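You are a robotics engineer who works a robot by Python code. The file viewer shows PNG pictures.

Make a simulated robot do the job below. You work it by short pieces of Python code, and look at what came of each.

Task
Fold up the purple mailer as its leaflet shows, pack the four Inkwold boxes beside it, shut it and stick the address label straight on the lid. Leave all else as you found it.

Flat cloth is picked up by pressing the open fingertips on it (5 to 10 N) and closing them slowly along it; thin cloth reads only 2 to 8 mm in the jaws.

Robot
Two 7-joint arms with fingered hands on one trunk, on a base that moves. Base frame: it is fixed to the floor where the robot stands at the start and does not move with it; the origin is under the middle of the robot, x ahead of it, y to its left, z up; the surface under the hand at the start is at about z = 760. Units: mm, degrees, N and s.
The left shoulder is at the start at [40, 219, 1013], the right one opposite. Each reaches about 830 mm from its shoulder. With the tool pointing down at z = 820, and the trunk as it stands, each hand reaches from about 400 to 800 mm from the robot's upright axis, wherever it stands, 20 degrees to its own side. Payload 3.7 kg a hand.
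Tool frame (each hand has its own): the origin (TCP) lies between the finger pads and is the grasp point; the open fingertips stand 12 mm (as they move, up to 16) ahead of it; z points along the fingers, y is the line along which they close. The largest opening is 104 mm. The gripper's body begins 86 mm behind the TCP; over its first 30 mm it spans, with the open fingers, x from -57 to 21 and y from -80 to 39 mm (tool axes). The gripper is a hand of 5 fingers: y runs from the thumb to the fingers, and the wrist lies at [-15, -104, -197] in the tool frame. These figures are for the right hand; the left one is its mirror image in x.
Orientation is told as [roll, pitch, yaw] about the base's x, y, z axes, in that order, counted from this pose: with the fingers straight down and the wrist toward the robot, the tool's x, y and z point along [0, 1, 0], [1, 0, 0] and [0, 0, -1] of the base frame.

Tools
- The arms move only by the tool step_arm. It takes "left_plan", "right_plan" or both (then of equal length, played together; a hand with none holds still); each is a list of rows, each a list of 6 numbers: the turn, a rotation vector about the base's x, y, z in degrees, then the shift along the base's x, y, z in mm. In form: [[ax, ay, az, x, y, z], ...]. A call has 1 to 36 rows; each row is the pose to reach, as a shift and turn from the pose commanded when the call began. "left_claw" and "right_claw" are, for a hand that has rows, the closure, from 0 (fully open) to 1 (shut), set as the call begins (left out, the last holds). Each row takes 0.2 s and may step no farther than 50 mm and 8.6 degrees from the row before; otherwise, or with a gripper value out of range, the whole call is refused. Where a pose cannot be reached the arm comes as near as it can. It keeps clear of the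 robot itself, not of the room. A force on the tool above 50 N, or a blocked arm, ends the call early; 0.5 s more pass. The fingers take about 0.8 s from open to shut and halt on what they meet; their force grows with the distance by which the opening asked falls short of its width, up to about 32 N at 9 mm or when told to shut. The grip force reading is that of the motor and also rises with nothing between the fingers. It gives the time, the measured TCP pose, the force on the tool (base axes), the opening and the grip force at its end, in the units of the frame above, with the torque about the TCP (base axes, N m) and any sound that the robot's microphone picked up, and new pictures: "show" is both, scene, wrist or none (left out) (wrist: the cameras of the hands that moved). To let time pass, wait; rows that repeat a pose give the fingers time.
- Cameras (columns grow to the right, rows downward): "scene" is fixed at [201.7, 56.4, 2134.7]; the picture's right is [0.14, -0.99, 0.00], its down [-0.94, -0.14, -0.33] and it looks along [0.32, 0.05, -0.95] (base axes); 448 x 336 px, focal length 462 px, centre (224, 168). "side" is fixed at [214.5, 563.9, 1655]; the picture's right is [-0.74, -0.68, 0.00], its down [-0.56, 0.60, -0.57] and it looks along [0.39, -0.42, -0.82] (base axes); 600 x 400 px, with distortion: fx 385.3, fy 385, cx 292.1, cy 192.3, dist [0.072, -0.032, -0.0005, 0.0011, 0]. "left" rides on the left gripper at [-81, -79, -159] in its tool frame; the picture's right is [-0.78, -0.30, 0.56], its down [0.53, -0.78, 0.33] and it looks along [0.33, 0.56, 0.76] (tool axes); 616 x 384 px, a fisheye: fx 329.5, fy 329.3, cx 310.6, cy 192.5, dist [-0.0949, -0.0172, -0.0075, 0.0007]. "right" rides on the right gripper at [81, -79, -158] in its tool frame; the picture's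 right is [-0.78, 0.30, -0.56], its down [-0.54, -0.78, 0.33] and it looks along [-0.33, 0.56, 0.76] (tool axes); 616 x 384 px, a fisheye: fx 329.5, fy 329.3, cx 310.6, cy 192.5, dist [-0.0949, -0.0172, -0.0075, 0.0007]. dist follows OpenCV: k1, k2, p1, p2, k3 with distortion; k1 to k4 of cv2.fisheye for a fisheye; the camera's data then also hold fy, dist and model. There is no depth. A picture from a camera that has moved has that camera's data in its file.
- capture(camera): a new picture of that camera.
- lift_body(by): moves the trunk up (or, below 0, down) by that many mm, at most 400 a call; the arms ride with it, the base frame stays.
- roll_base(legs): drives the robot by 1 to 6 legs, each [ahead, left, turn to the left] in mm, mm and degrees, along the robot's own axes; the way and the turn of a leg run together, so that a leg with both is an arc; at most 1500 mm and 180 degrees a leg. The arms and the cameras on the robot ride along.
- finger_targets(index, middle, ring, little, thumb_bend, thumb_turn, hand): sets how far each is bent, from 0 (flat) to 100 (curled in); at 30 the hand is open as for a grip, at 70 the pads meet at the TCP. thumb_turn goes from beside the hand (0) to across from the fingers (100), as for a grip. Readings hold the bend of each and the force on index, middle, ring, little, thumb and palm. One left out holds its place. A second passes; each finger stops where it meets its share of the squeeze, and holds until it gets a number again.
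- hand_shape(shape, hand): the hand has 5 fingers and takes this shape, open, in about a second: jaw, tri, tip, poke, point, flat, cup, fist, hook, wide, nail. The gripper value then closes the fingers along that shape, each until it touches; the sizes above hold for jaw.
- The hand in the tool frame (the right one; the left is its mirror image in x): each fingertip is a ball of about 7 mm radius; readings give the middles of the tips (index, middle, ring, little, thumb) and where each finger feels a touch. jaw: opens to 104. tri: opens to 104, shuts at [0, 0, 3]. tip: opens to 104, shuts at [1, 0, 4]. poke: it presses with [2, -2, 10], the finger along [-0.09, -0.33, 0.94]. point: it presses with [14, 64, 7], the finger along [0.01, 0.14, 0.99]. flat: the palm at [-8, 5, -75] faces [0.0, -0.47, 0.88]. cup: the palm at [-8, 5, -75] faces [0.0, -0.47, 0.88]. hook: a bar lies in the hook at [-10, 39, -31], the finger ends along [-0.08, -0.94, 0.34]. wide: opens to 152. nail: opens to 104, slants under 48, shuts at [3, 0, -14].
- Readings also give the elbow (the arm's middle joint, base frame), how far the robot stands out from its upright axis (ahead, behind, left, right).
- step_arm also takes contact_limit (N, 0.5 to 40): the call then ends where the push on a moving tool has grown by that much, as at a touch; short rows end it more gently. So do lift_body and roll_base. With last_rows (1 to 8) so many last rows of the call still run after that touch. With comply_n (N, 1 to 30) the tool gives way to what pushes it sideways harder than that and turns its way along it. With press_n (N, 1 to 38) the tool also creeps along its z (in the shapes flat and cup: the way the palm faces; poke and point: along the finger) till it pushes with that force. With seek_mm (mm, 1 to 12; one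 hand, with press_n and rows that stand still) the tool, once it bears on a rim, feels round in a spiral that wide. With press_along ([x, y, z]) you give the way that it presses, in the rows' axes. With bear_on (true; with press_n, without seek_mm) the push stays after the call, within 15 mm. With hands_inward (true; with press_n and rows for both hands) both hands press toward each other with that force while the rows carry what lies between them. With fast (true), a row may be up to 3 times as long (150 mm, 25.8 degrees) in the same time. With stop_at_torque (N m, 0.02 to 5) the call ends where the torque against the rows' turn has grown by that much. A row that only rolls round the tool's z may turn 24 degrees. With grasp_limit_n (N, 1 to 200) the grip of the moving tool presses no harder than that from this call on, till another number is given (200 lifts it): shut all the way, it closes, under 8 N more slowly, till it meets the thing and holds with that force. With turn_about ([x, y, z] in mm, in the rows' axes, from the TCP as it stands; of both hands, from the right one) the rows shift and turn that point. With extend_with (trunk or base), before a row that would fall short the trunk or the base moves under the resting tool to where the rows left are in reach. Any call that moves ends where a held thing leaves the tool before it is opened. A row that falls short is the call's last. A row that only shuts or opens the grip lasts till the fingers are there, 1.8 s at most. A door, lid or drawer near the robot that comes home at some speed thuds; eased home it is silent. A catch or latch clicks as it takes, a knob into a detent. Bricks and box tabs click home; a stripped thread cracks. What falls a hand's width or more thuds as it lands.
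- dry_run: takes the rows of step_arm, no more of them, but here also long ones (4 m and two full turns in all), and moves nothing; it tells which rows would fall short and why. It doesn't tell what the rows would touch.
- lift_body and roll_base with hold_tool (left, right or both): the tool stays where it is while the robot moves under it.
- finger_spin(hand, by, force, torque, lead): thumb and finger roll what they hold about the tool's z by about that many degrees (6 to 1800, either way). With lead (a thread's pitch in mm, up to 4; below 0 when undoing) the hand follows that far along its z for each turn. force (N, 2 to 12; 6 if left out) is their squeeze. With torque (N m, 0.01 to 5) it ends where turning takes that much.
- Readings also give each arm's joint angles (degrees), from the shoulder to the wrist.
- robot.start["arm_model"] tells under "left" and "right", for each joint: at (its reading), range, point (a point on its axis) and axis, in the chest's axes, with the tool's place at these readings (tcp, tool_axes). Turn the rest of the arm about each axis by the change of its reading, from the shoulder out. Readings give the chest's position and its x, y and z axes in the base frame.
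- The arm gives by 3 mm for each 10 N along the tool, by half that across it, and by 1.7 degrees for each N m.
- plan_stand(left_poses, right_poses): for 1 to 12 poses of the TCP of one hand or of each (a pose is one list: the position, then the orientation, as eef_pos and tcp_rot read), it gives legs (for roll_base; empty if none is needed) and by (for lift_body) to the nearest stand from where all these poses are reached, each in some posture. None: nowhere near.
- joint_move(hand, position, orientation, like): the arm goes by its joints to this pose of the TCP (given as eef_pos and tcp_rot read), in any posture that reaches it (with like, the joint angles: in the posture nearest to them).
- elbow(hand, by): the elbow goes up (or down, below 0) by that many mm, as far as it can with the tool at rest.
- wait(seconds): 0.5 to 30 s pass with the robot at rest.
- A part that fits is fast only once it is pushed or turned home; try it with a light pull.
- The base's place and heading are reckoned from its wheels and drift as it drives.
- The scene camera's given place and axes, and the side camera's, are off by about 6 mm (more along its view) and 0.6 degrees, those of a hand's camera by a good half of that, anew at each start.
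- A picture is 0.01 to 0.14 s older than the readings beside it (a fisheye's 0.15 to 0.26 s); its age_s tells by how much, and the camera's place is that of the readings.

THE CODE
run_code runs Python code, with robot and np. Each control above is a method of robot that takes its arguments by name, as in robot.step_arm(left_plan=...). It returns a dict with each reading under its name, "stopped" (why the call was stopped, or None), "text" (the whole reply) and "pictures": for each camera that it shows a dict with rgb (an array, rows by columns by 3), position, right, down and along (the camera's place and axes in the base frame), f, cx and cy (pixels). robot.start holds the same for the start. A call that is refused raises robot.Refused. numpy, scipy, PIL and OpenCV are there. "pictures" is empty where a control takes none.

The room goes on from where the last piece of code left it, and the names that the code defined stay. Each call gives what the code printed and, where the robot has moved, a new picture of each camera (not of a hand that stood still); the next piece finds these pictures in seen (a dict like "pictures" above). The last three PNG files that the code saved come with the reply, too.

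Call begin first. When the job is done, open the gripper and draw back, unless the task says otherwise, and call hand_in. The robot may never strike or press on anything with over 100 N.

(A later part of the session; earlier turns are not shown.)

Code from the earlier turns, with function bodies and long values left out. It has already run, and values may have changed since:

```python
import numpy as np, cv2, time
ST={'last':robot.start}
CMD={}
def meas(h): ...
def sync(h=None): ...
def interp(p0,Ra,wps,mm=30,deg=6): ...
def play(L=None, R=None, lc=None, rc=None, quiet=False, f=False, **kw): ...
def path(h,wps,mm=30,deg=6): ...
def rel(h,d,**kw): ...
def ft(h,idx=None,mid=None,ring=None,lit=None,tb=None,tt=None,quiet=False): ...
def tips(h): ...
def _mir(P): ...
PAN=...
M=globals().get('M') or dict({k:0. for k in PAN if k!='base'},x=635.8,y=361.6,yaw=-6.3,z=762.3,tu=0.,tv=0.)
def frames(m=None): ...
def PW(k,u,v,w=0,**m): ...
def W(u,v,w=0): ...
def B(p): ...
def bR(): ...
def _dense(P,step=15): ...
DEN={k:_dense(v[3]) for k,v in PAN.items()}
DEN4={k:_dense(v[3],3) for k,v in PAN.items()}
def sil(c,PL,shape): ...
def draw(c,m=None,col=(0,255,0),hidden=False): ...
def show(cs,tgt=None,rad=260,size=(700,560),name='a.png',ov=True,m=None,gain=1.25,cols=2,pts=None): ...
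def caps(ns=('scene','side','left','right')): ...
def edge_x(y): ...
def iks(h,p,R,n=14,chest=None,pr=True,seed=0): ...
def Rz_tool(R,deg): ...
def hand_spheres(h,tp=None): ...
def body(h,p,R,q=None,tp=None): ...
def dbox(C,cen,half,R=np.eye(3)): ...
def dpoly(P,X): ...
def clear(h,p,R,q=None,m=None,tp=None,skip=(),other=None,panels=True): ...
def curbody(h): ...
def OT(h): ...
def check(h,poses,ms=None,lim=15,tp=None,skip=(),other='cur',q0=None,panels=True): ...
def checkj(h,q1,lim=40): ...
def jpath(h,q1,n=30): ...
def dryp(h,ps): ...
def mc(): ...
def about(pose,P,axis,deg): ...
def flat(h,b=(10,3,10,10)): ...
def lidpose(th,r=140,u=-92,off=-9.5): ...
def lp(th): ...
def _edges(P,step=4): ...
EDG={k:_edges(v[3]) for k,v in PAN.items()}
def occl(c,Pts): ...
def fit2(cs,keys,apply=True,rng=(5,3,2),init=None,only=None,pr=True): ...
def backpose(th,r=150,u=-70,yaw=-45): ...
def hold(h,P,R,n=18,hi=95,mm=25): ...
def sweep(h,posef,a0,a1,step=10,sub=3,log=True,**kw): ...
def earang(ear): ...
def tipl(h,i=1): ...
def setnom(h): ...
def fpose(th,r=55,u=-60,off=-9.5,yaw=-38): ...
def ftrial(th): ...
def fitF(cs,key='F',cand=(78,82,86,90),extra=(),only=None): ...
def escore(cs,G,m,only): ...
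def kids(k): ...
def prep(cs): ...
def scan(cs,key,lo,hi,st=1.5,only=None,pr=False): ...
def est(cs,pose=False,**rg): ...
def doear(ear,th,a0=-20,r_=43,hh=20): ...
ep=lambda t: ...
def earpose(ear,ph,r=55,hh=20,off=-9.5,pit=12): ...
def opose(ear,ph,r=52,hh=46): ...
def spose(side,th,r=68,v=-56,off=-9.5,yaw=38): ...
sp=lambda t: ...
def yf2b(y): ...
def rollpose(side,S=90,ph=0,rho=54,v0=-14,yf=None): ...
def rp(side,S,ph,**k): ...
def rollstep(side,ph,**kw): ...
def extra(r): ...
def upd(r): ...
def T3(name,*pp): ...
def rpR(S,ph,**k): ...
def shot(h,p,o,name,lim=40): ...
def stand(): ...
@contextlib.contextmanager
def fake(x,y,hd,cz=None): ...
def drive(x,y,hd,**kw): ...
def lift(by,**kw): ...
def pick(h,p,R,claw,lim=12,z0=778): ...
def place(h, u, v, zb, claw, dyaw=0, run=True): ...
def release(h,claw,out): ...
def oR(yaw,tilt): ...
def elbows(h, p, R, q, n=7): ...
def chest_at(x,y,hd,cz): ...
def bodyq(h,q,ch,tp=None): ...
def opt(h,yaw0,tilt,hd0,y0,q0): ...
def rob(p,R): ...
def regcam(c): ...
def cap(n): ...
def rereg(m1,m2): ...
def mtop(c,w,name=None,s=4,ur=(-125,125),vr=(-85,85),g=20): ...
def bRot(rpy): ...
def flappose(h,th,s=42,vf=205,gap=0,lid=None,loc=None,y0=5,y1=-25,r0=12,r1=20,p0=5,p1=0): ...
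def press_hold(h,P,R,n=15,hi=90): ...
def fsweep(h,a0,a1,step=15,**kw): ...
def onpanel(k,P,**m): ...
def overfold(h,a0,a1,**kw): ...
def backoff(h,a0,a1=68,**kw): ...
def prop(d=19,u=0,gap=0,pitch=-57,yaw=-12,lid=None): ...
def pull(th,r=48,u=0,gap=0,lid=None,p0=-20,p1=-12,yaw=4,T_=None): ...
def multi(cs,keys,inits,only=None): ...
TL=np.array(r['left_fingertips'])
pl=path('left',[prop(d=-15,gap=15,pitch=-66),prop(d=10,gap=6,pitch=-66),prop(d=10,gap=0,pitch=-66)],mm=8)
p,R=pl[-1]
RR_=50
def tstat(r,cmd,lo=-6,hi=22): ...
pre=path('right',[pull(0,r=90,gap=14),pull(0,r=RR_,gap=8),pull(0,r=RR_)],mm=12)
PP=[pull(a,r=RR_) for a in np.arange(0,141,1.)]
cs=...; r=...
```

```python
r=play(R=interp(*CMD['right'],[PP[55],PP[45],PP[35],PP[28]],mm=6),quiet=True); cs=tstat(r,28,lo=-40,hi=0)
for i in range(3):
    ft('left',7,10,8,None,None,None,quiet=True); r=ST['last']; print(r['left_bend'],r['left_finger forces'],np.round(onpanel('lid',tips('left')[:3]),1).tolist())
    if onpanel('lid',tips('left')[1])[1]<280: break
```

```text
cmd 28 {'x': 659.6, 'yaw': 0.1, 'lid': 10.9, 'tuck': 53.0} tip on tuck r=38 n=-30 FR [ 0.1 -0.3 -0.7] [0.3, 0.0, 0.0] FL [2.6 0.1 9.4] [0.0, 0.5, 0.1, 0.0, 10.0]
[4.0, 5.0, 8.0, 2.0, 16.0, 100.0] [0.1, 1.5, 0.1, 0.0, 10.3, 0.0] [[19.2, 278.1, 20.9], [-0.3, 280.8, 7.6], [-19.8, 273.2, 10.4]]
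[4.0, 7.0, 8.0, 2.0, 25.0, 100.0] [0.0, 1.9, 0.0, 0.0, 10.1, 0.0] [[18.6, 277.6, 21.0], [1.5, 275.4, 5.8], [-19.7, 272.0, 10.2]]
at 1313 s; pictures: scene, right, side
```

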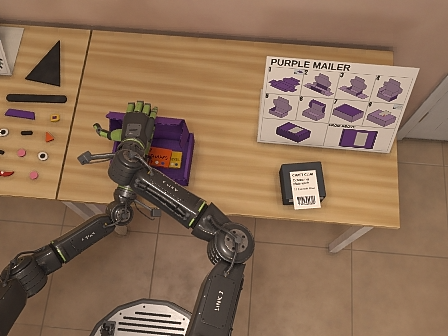

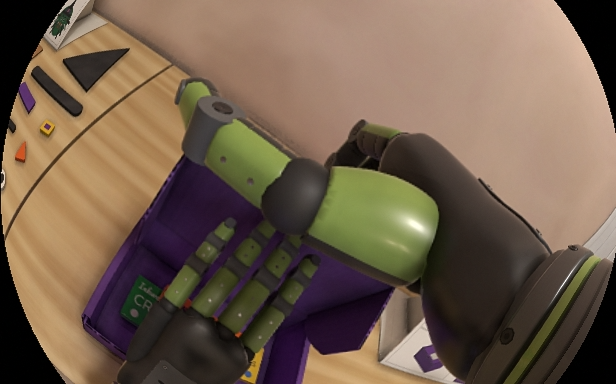

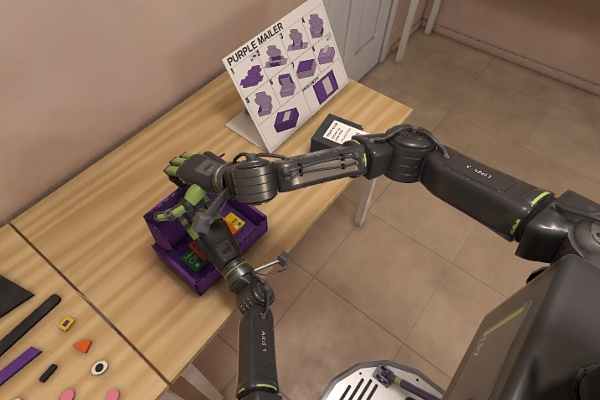

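```python
def tipang():
    best=min(np.arange(0,140,.5),key=lambda a:abs(onpanel('tuck',tips('right')[:3],tuck=a)[:,2].max()+9)+(0 if onpanel('tuck',tips('right')[1],tuck=a)[1]>292 else 99)); return best
def tstat(r,cmd):
    cs=caps(); M['tuck']=tipang(); fit2(cs,['x','y','yaw','lid'],rng=(4,2),pr=False,only=[k for k in PAN if k!='tuck']); t=tipang(); scan(cs,'tuck',t-9,t+9)
    X=onpanel('tuck',tips('right')[:3]); i=X[:,2].argmax()
    print('cmd',cmd,{k:round(M[k],1) for k in ('x','yaw','lid','tuck')},'bytip',t,'r=%.0f'%(X[i,1]-292),'FR',np.round(np.array(r['right_contact_force'])@bR(),1),r['right_finger forces'][:3],'FL',np.round(np.array(r['left_contact_force'])@bR(),1),r['left_finger forces'][:5])
    return cs
for a0,a1 in ((30,65),(65,80),(80,90),(90,100)):
    r=play(R=interp(*CMD['right'],PP[a0+5:a1+1:5],mm=6),quiet=True); cs=tstat(r,a1)
    if max(r['left_finger forces'][:4])>14: break
show(cs,tgt=W(0,30,170),rad=200,pts=np.vstack([tips('left'),tips('right')]))
```

```text
cmd 65 {'x': 659.9, 'yaw': -0.1, 'lid': 11.3, 'tuck': 62.0} bytip 57.5 r=53 FR [0.8 3.7 3.7] [0.1, 4.3, 0.8] FL [ 0.4 -5.2  8.6] [0.0, 6.2, 0.0, 0.0, 10.8]
cmd 80 {'x': 660.2, 'yaw': 0.0, 'lid': 10.7, 'tuck': 75.0} bytip 73.5 r=46 FR [0.5 1.7 4.6] [0.0, 4.4, 0.0] FL [ 0.6 -4.6  9. ] [0.1, 4.6, 0.0, 0.1, 10.0]
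cmd 90 {'x': 659.8, 'yaw': -0.1, 'lid': 10.8, 'tuck': 84.0} bytip 84.0 r=47 FR [-0.2  0.9  3.4] [0.0, 4.2, 0.0] FL [ 0.6 -4.8  7.6] [0.0, 3.8, 0.0, 0.1, 8.4]
cmd 100 {'x': 660.7, 'yaw': 0.1, 'lid': 10.6, 'tuck': 94.0} bytip 95.5 r=48 FR [0.2 0.1 4. ] [0.1, 3.7, 0.0] FL [ 0.4 -4.   8.9] [0.0, 3.0, 0.1, 0.0, 8.1]
at 1318 s; pictures: scene, right, side, a.png
```

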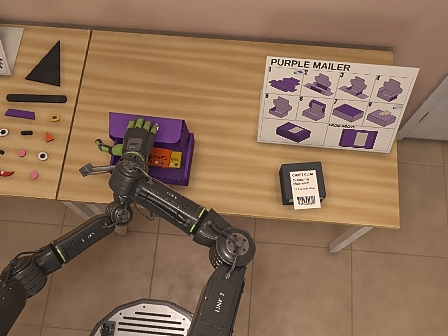

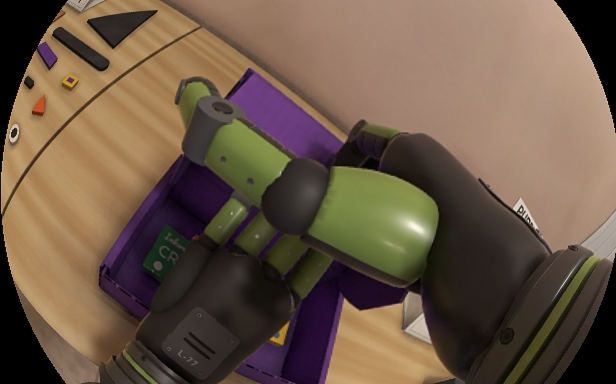

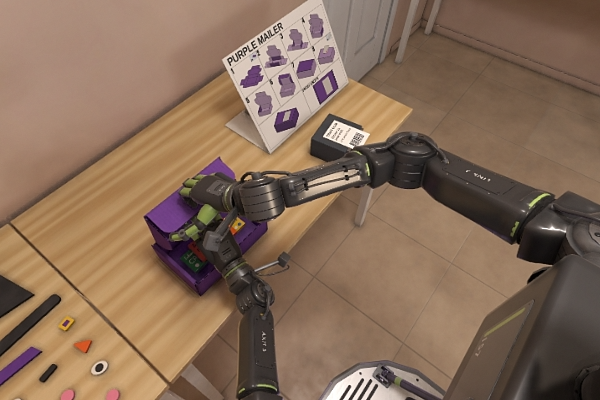

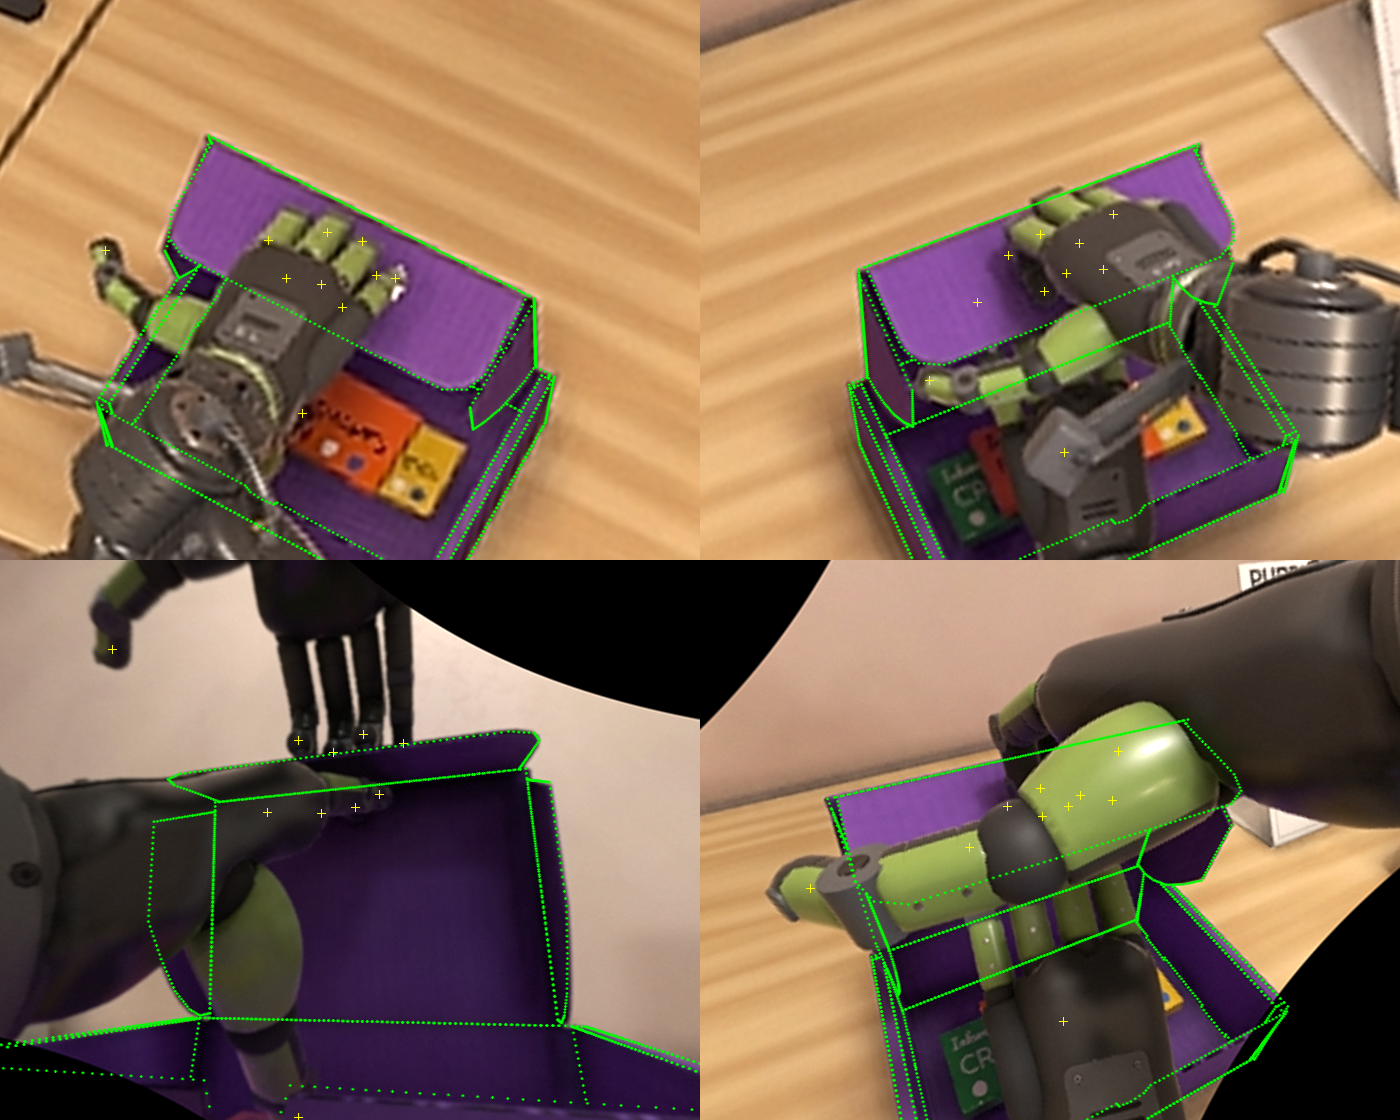

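```python
for a0,a1 in ((100,106),(106,112)):
    r=play(R=interp(*CMD['right'],[PP[a0+3],PP[a1]],mm=6),quiet=True); cs=tstat(r,a1)
    if max(r['left_finger forces'][:4])>8: break
ps=[PP[a] for a in range(a1-6,50,-6)]+[pull(52,r=RR_,gap=30)]
r=play(R=interp(*CMD['right'],ps,mm=8),f=True)
robot.wait(seconds=1); cs=caps(); scan(cs,'tuck',55,95); fit2(cs,['x','y','yaw','lid','tuck','fL','fR'],rng=(3,2))
show(cs,tgt=W(0,30,170),rad=200)
```

```text
cmd 106 {'x': 660.2, 'yaw': -0.0, 'lid': 10.2, 'tuck': 99.0} bytip 99.0 r=51 FR [0.4 0.7 5. ] [0.0, 4.9, 0.0] FL [-0.3 -3.7  9. ] [0.1, 4.0, 0.0, 0.1, 10.3]
cmd 112 {'x': 660.4, 'yaw': -0.0, 'lid': 10.5, 'tuck': 101.0} bytip 101.0 r=50 FR [ 0.6 -0.4  8.9] [0.0, 8.7, 0.0] FL [ 0.8 -3.9  8.7] [0.0, 8.9, 0.0, 0.1, 11.0]
t=1323.0 stop=None
  R p=[ 655.9  345.  1012.7] rpy=[ -0.1 -15.8   4.2] F=[-0.1 -0.3  0.6] w=86.8 g=0.1
    ff=[0.  0.  0.  0.  0.1 0.1] bend=[59. 53. 58. 31. 40.  8.] q=[ 79.1  13.8 -73.2  79.7  30.9 -74.6  61.6]
  >> right joints allow a turn about the tool's z of: [80.0, -100.0]
fit2 x=659.8 y=335.5 yaw=-0.2 lid=8.8 tuck=71.5 fL=92.7 fR=96.1 n 2026 med 0.32
at 1324 s; pictures: scene, right, side, a.png
```

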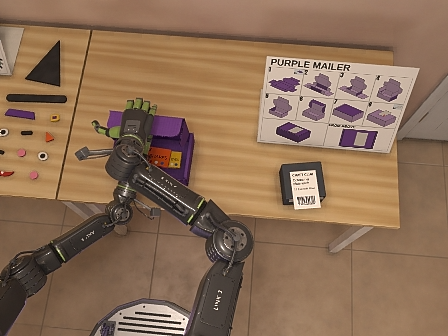

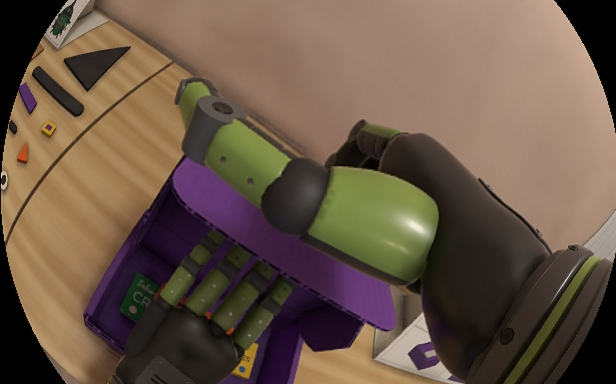

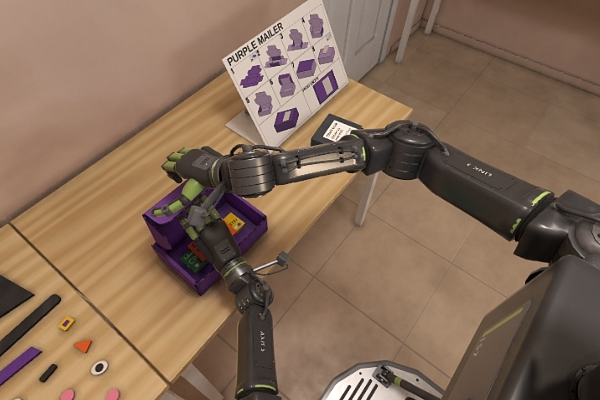

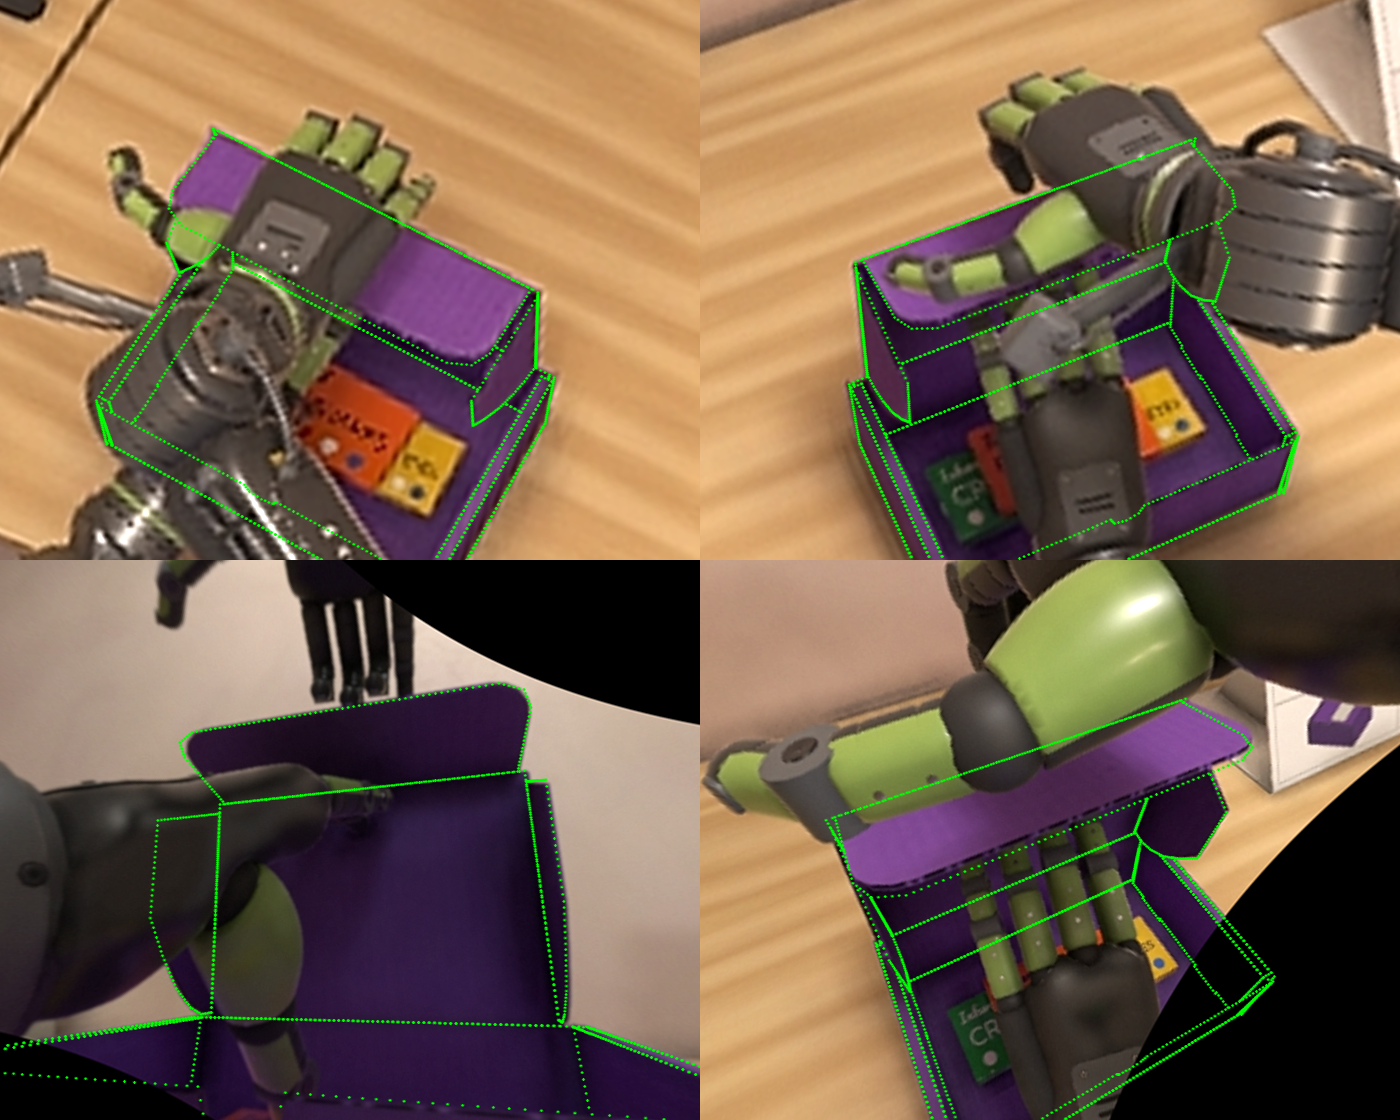

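```python
PAN['tuck']=('lid',(0,292),(1,0),[(-100,292),(100,292),(100,340),(95,351.5),(83,357.5),(-83,357.5),(-95,351.5),(-100,340)])
DEN['tuck']=_dense(PAN['tuck'][3]); DEN4['tuck']=_dense(PAN['tuck'][3],3); EDG['tuck']=_edges(PAN['tuck'][3])
for i in range(6):
    ft('left',62,62,62,62,None,None,quiet=True); r=ST['last']; print(r['left_bend'],r['left_finger forces'])
    if min(r['left_bend'][:4])>52: break
TR=np.array(r['right_fingertips']); print(TR)
def lidpush(lam,d=18,u=0,gap=0,p0=6,p1=-20,yaw=4,T_=None):
    T_=TR if T_ is None else T_; m=dict(lid=lam)
    P=PW('lid',u,292-d,-2-7-gap,**m); R=bRot((0,p0+(p1-p0)*np.clip((lam-10)/55,0,1),yaw)); n=frames(m)['lid'][0][:,2]
    c=T_[:3].mean(0); sh=((T_[:3]-c)@R.T@n).max()
    return P-R@c-n*sh,R
LA=np.arange(9,73,3.)
pre=path('right',[lidpush(9,d=-45,gap=-10),lidpush(9,d=-25,gap=14),lidpush(9,gap=10)],mm=15); q=check('right',pre,lim=30)
check('right',[lidpush(a) for a in LA],[dict(lid=a) for a in LA],lim=30,q0=q,skip=[('lid','tip')],other=None)
for a in (20,26,30,34,38): print(a,{k:'%.0f%s'%v for k,v in clear('left',*meas('left'),None,dict(lid=a)).items() if v[0]<25})
```

```text
[23.0, 26.0, 25.0, 24.0, 26.0, 100.0] [0.0, 0.0, 0.1, 0.1, 11.3, 0.0]
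[42.0, 48.0, 48.0, 48.0, 15.0, 100.0] [0.0, 0.0, 0.0, 0.0, 11.5, 0.0]
[59.0, 62.0, 62.0, 62.0, 15.0, 100.0] [0.0, 0.0, 0.0, 0.0, 11.4, 0.1]
[[  7.9  33.1 -16.6]
 [ -9.6  37.  -11.2]
 [-27.4  30.7 -15.3]
 [-47.6  56.3 -18.4]
 [ 94.7   0.8 -60.1]]
right n=10 ikerr 0 (15, 'J2', 9) [ 84.  -8. -67.  23.  51. -66.  29.] lid:10(tip2@9) tuck:12(tip2@8)
right n=22 ikerr 0 (19, 'J2', 0) [ 60.  18. -81.  91.   6. -71.  78.] lid:9(f2@0) tuck:11(tip0@7)
20 {'F': '8th', 'lid': '21tip2'}
26 {'F': '8th', 'lid': '13f2', 'tuck': '24f1'}
30 {'F': '8th', 'lid': '5f2', 'tuck': '17palm'}
34 {'F': '8th', 'lid': '-2f2', 'tuck': '11palm'}
38 {'F': '8th', 'lid': '-10f2', 'tuck': '4palm'}
at 1328 s; pictures: scene, left, side
```

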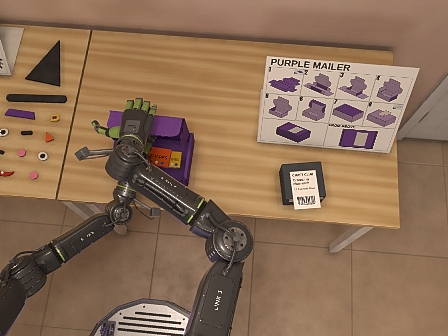

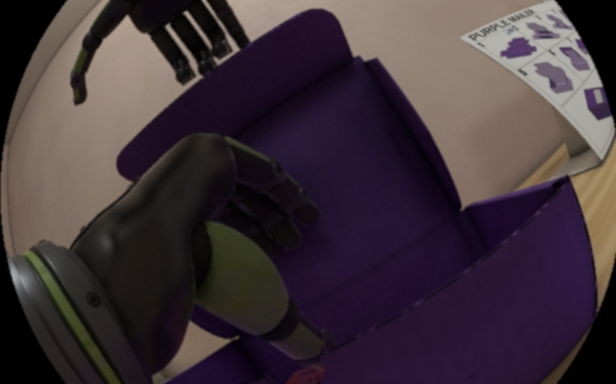

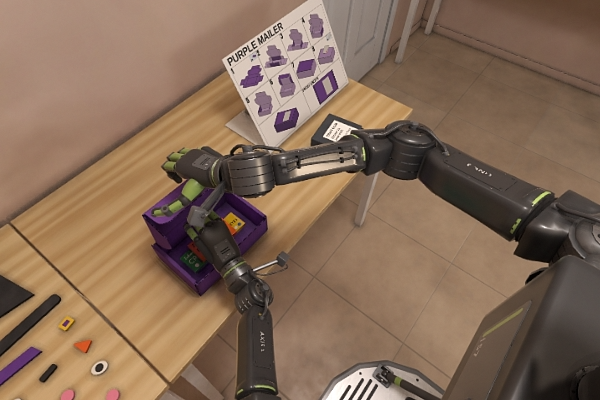

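```python
ft('left',80,80,80,80,None,None,quiet=True); print(ST['last']['left_bend'],ST['last']['left_finger forces'])
for a in (30,34): print(a,{k:'%.0f%s'%v for k,v in clear('left',*meas('left'),None,dict(lid=a)).items() if v[0]<25})
LK=dict(p0=0)
pre=path('right',[lidpush(9,d=-45,gap=-10,**LK),lidpush(9,d=-25,gap=14,**LK),lidpush(9,d=16,gap=9,**LK)],mm=15); check('right',pre,lim=30)
r=play(R=pre,f=True)
def lstat(r,cmd,keys=('x','y','yaw','lid','tuck','fL','fR'),ns=('scene','side','left','right')):
    cs=caps(ns); scan(cs,'lid',cmd-9,cmd+5,only=['lid','fL','fR','tuck']); fit2(cs,list(keys),rng=(4,2),pr=False)
    X=onpanel('lid',tips('right')[:3]); i=X[:,2].argmax()
    print('cmd',cmd,{k:round(M[k],1) for k in keys},'d=%.0f n=%.0f'%(292-X[i,1],X[i,2]),'FR',np.round(np.array(r['right_contact_force'])@bR(),1),r['right_finger forces'],'FL',np.round(np.array(r['left_contact_force'])@bR(),1),r['left_finger forces'])
    return cs
if not r['stopped'] and 'out of reach' not in r['text']:
    for a0,a1 in ((9,21),(21,32)):
        r=play(R=interp(*CMD['right'],[lidpush(a,d=16+(a-9)*.2,**LK) for a in np.linspace(a0,a1,4)],mm=7),quiet=True); cs=lstat(r,a1)
    show(cs,tgt=W(0,10,140),rad=200,pts=tips('right'))
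```

```text
[76.0, 77.0, 76.0, 75.0, 15.0, 100.0] [0.0, 0.0, 0.0, 0.1, 11.5, 0.0]
30 {'F': '8th', 'lid': '15f2', 'tuck': '17palm'}
34 {'F': '8th', 'lid': '8f2', 'tuck': '11palm'}
right n=9 ikerr 0 (22, 'J2', 5) [ 80.  -1. -70.  41.  45. -66.  40.] lid:9(tip2@8) tuck:11(tip2@7)
t=1331.9 stop=None
  R p=[702.6 345.  948.8] rpy=[0.1 0.2 4. ] F=[ 0.8 -0.8 -0.7] w=86.8 g=0.1
    ff=[0.  0.1 0.  0.  0.1 0. ] bend=[59. 53. 58. 31. 40.  8.] q=[ 80.   -0.5 -69.1  41.5  44.7 -66.4  40.1]
  >> right joints allow a turn about the tool's z of: [30.0, -40.0]
cmd 21 {'x': 659.6, 'y': 336.4, 'yaw': 0.1, 'lid': 20.1, 'tuck': 69.2, 'fL': 93.5, 'fR': 97.1} d=16 n=-8 FR [0.1 0.5 1.4] [0.6, 0.0, 0.3, 0.0, 0.0, 0.0] FL [-0.7 -1.1 11.4] [0.0, 0.0, 0.0, 0.1, 11.6, 0.0]
cmd 32 {'x': 660.9, 'y': 335.8, 'yaw': 0.1, 'lid': 31.3, 'tuck': 67.3, 'fL': 92.0, 'fR': 97.2} d=18 n=-8 FR [-0.8  1.7  1.3] [1.4, 0.1, 0.5, 0.1, 0.1, 0.0] FL [-0.9  0.3 11.4] [0.1, 0.0, 0.1, 0.0, 11.4, 0.1]
at 1336 s; pictures: scene, right, left, side, a.png
```

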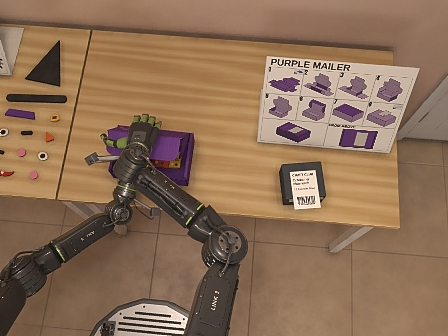

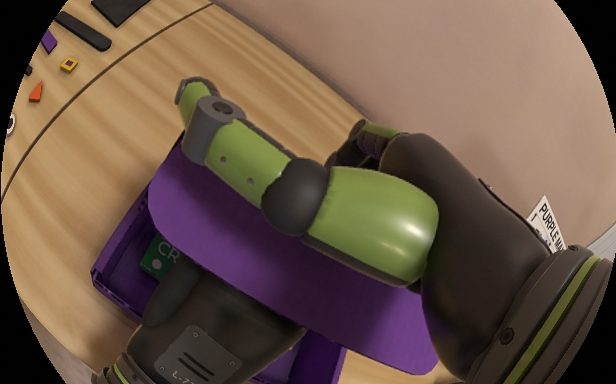

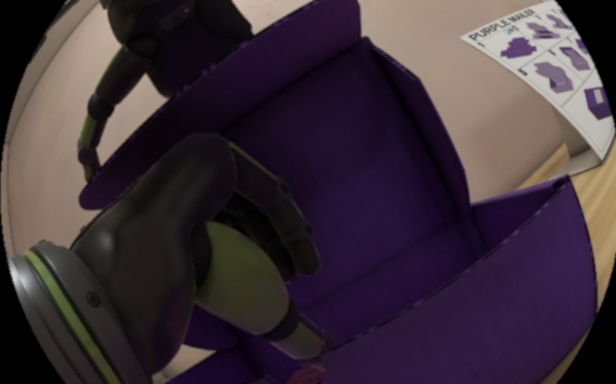

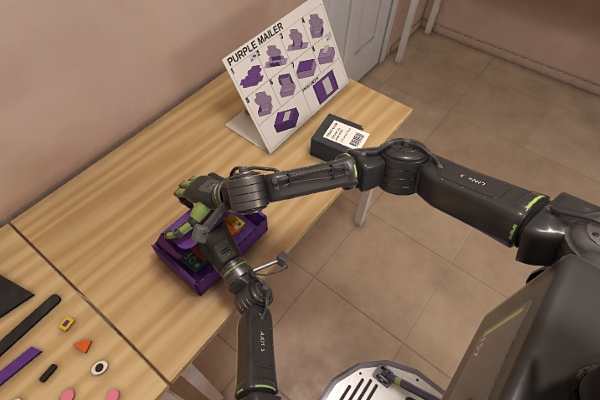

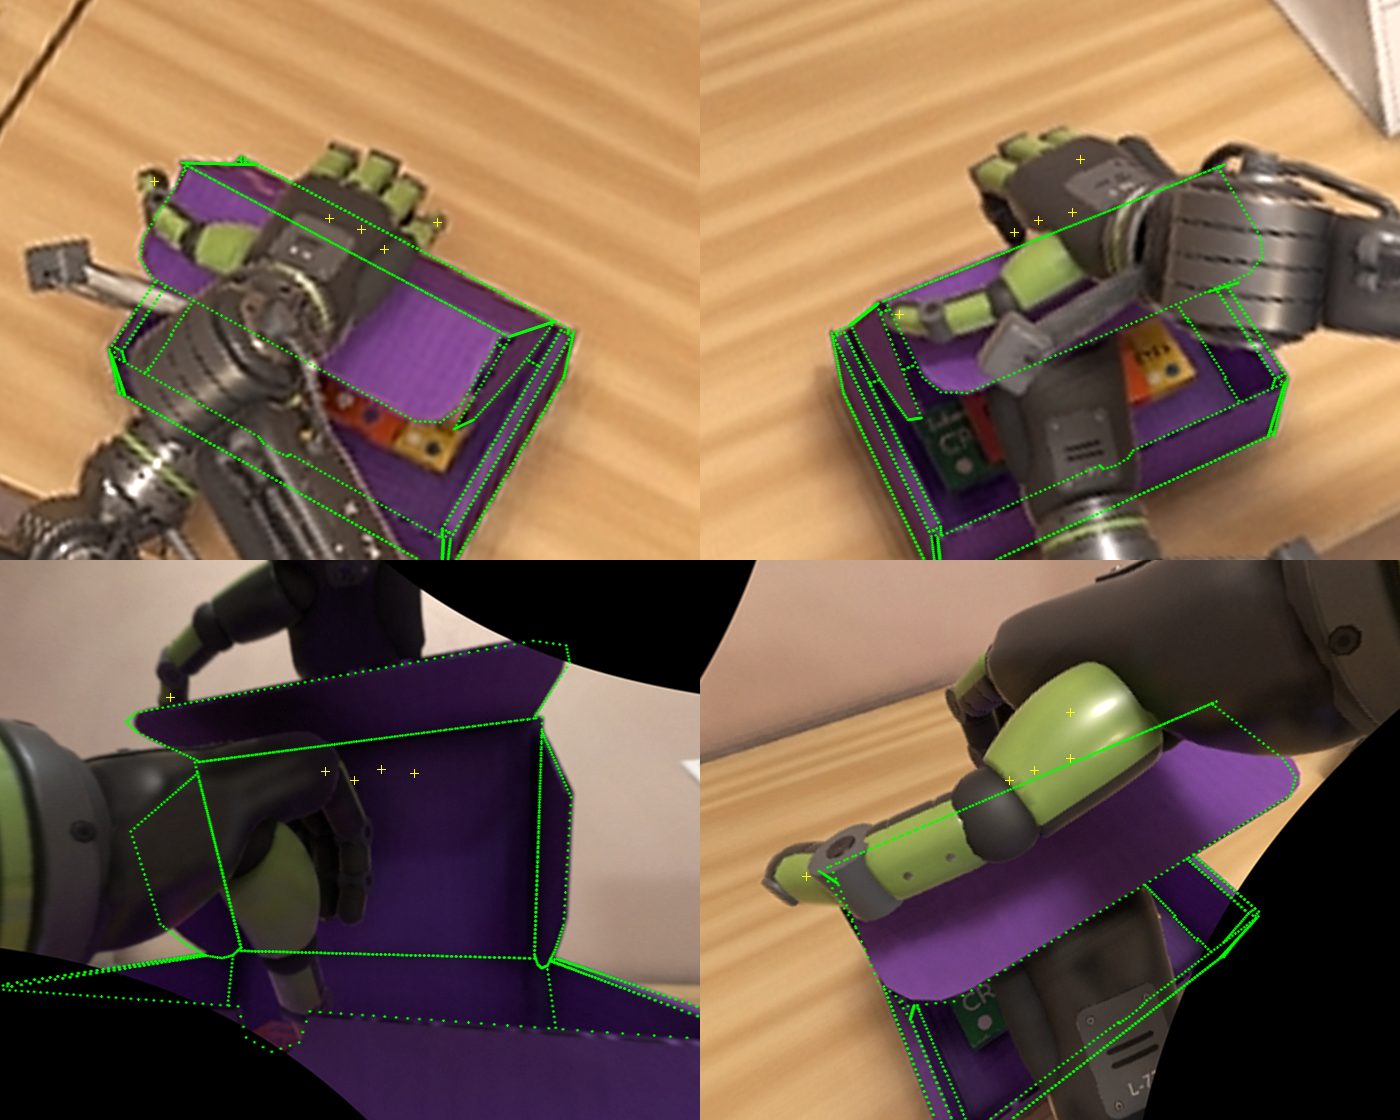

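```python
r=play(R=interp(*CMD['right'],[lidpush(a,d=16+(a-9)*.2,**LK) for a in (26,20,15)],mm=7),quiet=True); cs=lstat(r,15)
for i in range(5):
    ft('left',None,None,None,None,58,100,quiet=True); r=ST['last']; print(r['left_bend'],r['left_finger forces'],np.round(B(tips('left')[4])))
    if r['left_bend'][4]>50: break
sync('left'); p,R=CMD['left']
pl=path('left',[(p+[-15,0,20],R),(p+[-70,5,26],R),(p+[-125,15,28],R)],mm=12); check('left',pl,lim=30)
```

```text
cmd 15 {'x': 661.2, 'y': 336.2, 'yaw': -0.2, 'lid': 15.0, 'tuck': 67.7, 'fL': 92.8, 'fR': 96.6} d=17 n=-8 FR [0.6 0.6 0.1] [0.0, 0.0, 0.0, 0.0, 0.1, 0.1] FL [-0.2 -0.6 10.9] [0.0, 0.1, 0.0, 0.0, 11.4, 0.0]
[80.0, 80.0, 80.0, 80.0, 35.0, 100.0] [0.0, 0.0, 0.1, 0.0, 1.8, 0.0] [-8. -8. 45.]
[80.0, 80.0, 80.0, 80.0, 36.0, 100.0] [0.1, 0.0, 0.0, 0.0, 0.0, 0.0] [-3. -0. 54.]
[80.0, 80.0, 80.0, 80.0, 58.0, 100.0] [0.0, 0.0, 0.0, 0.0, 0.0, 0.0] [ 1.  9. 73.]
left n=13 ikerr 0 (30, 'J2', 0) [ 22.  19. -61.  94. -81. -46. 104.] F:15(th@3)
at 1341 s; pictures: scene, right, left, side
```

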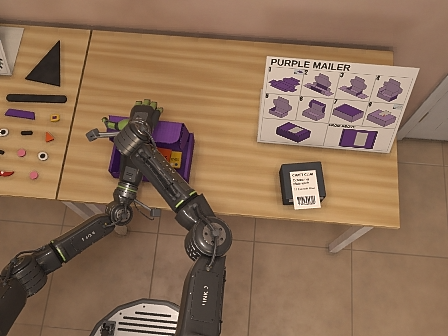

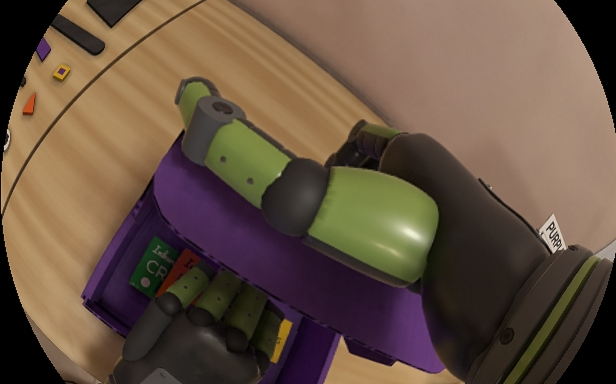

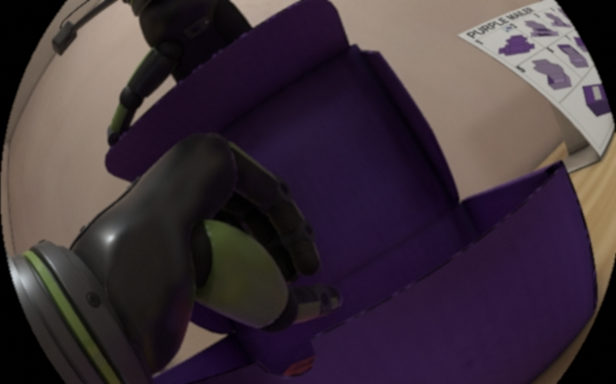

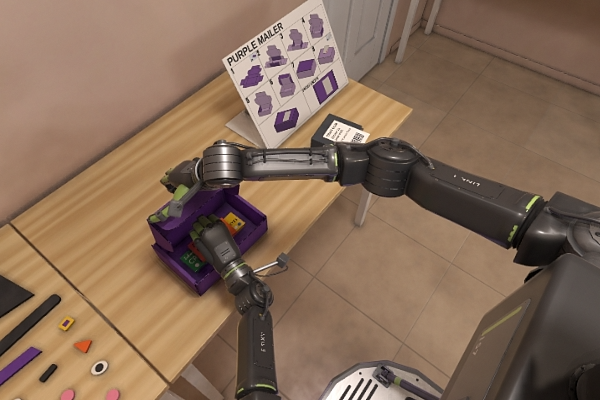

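```python
r=play(L=pl,contact_limit=3,f=True)
if not r['stopped']:
    pl=path('left',[(W(-140,-130,150),bRot((0,-45,-15))),(W(-250,-70,130),bRot((0,-20,-5)))],mm=25); check('left',pl,lim=30); r=play(L=pl,f=True)
    for a0,a1 in ((15,27),(27,37),(37,47)):
        r=play(R=interp(*CMD['right'],[lidpush(a,d=17+(a-15)*.3,**LK) for a in np.linspace(a0,a1,4)],mm=7),quiet=True); cs=lstat(r,a1)
    show(cs,tgt=W(0,10,100),rad=200,pts=tips('right'))
```

```text
t=1346.9 stop=None
  L p=[550.2 348.4 891.3] rpy=[  0.6 -66.1 -12.2] F=[-0.2 -0.2  1.1] w=9.3 g=0.0
    ff=[0.1 0.1 0.  0.  0.1 0. ] bend=[ 80.  80.  80.  80.  58. 100.] q=[ 22.3  18.9 -60.5  94.5 -80.  -46.4 102.8]
  >> left joints allow a turn about the tool's z of: [140.0, -70.0]
left n=12 ikerr 0 (26, 'J4', 5) [ 54.  54. -67. 103.  23. -47.  58.] 
t=1350.4 stop=None
  L p=[590.9 586.7 891. ] rpy=[ -0.3 -20.2  -5.1] F=[1.  0.7 0.2] w=9.2 g=0.0
    ff=[0.  0.1 0.  0.1 0.  0.1] bend=[ 80.  80.  80.  80.  58. 100.] q=[ 52.   53.4 -64.7 103.6  22.4 -48.4  57.5]
  >> left joints allow a turn about the tool's z of: [30.0, -100.0]
cmd 27 {'x': 655.9, 'y': 335.3, 'yaw': 0.6, 'lid': 23.4, 'tuck': 71.2, 'fL': 92.2, 'fR': 105.7} d=23 n=-6 FR [0.8 0.5 1.1] [0.5, 0.0, 0.7, 0.0, 0.1, 0.0] FL [ 0.5 -0.3  0.7] [0.0, 0.1, 0.0, 0.0, 0.0, 0.1]
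cmd 37 {'x': 657.0, 'y': 335.0, 'yaw': 0.3, 'lid': 34.1, 'tuck': 79.2, 'fL': 88.4, 'fR': 112.3} d=22 n=-2 FR [-0.7  0.2  0.2] [0.1, 0.0, 0.1, 0.0, 0.9, 0.0] FL [ 0.4 -0.4 -0.2] [0.1, 0.0, 0.1, 0.0, 0.0, 0.1]
cmd 47 {'x': 656.8, 'y': 335.2, 'yaw': 0.1, 'lid': 43.2, 'tuck': 89.5, 'fL': 88.7, 'fR': 115.1} d=25 n=-2 FR [-0.9  1.9  1.7] [1.2, 0.0, 0.7, 0.0, 0.4, 0.0] FL [ 0.3 -0.3  0.5] [0.1, 0.0, 0.0, 0.0, 0.0, 0.1]
at 1357 s; pictures: scene, right, left, side, a.png
```

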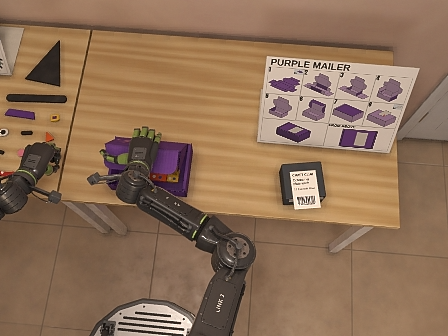

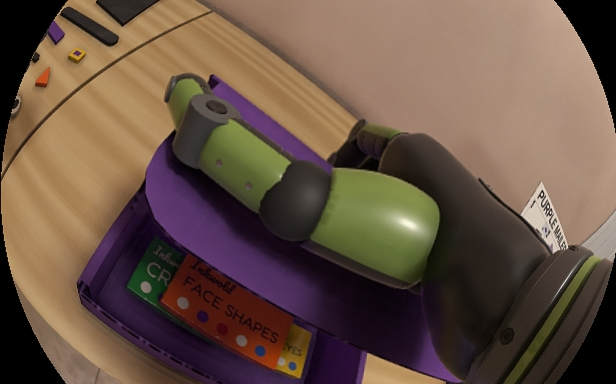

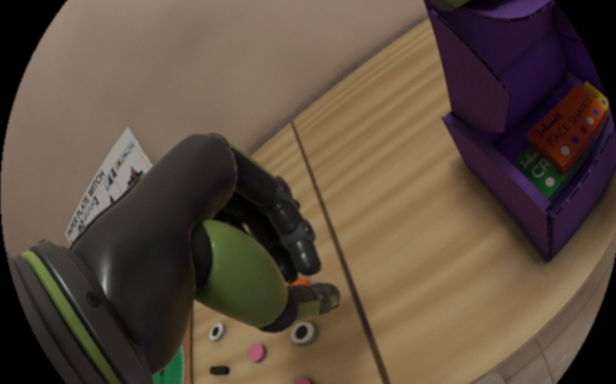

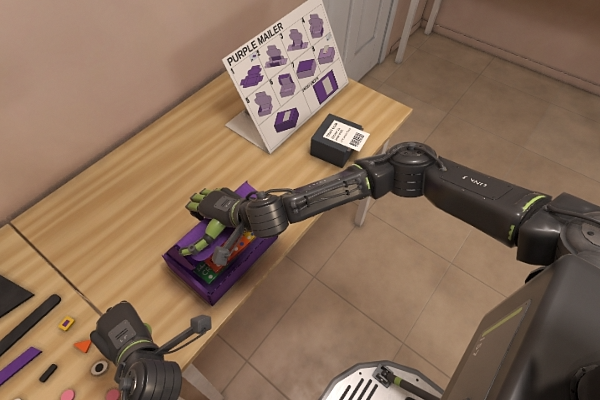

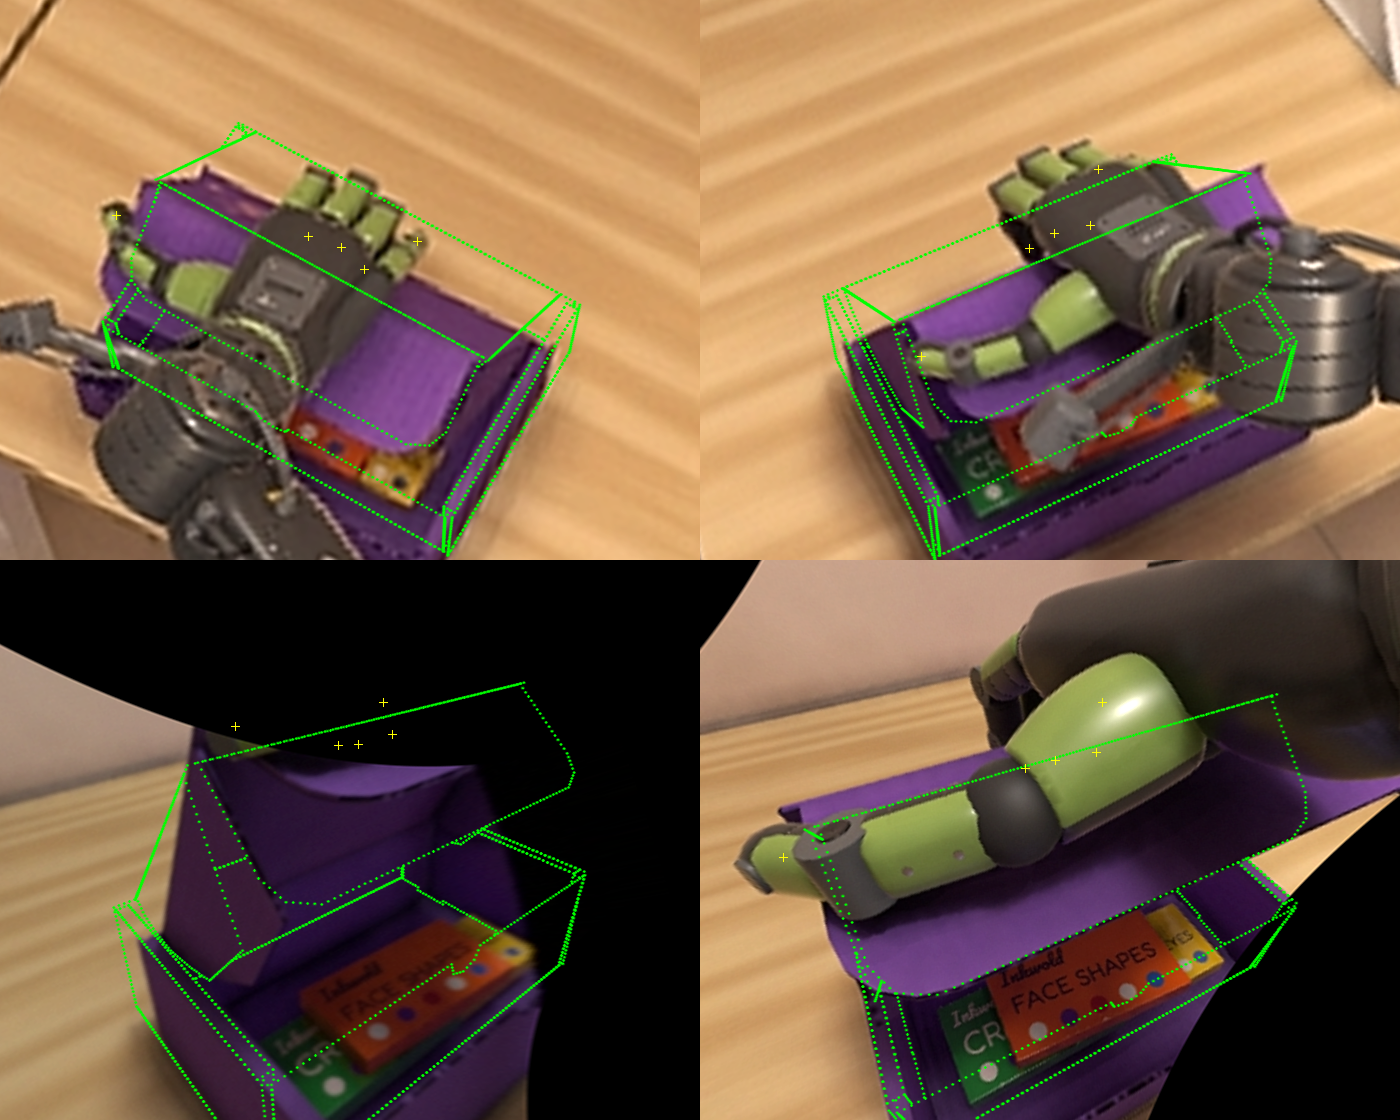

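```python
p,R=CMD['right']
r=play(R=interp(p,R,[(p+[20,0,14],R),(p+[42,0,34],R),(p+[55,0,70],R),(p+[40,-20,115],R)],mm=10),f=True)
robot.wait(seconds=.5); cs=caps(); M.update(fL=93.,fR=96.,tuck=70.)
multi(cs,['x','y','yaw','lid','tuck'],[dict(x=x,lid=l,yaw=0) for x in (612,620,628) for l in (14,20)])
show(cs,tgt=W(0,10,120),rad=220)
```

```text
t=1357.8 stop=stopped in row 3 (right hand): the held thing left the tool; the commanded pose is now the measured one
  R p=[632.2 343.4 908. ] rpy=[  0.  -13.5   4.7] F=[0.9 0.2 1. ] w=95.9 g=0.1
    ff=[0.6 0.  0.5 0.1 0.  0. ] bend=[59. 53. 58. 31. 40.  5.] q=[ 68.7  15.8 -77.7  82.1  23.1 -69.4  67.6]
  >> right joints allow a turn about the tool's z of: [80.0, -110.0]
  >> stopped in row 3 (right hand): the held thing left the tool; the commanded pose is now the measured one
{'x': 623.2, 'y': 335.2, 'yaw': 0.9, 'lid': 22.9, 'tuck': 48.4} 187.3
{'x': 623.1, 'y': 334.9, 'yaw': 0.8, 'lid': 25.9, 'tuck': 241.4} 203.2
{'x': 623.5, 'y': 335.3, 'yaw': 1.0, 'lid': 15.4, 'tuck': 71.2} 171.5
{'x': 623.2, 'y': 334.9, 'yaw': 0.9, 'lid': 26.0, 'tuck': 60.5} 211.4
{'x': 623.6, 'y': 335.3, 'yaw': 1.0, 'lid': 15.4, 'tuck': 61.6} 171.5
{'x': 623.6, 'y': 335.3, 'yaw': 1.0, 'lid': 20.1, 'tuck': 76.7} 172.7
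at 1358 s; pictures: scene, right, side, a.png
```

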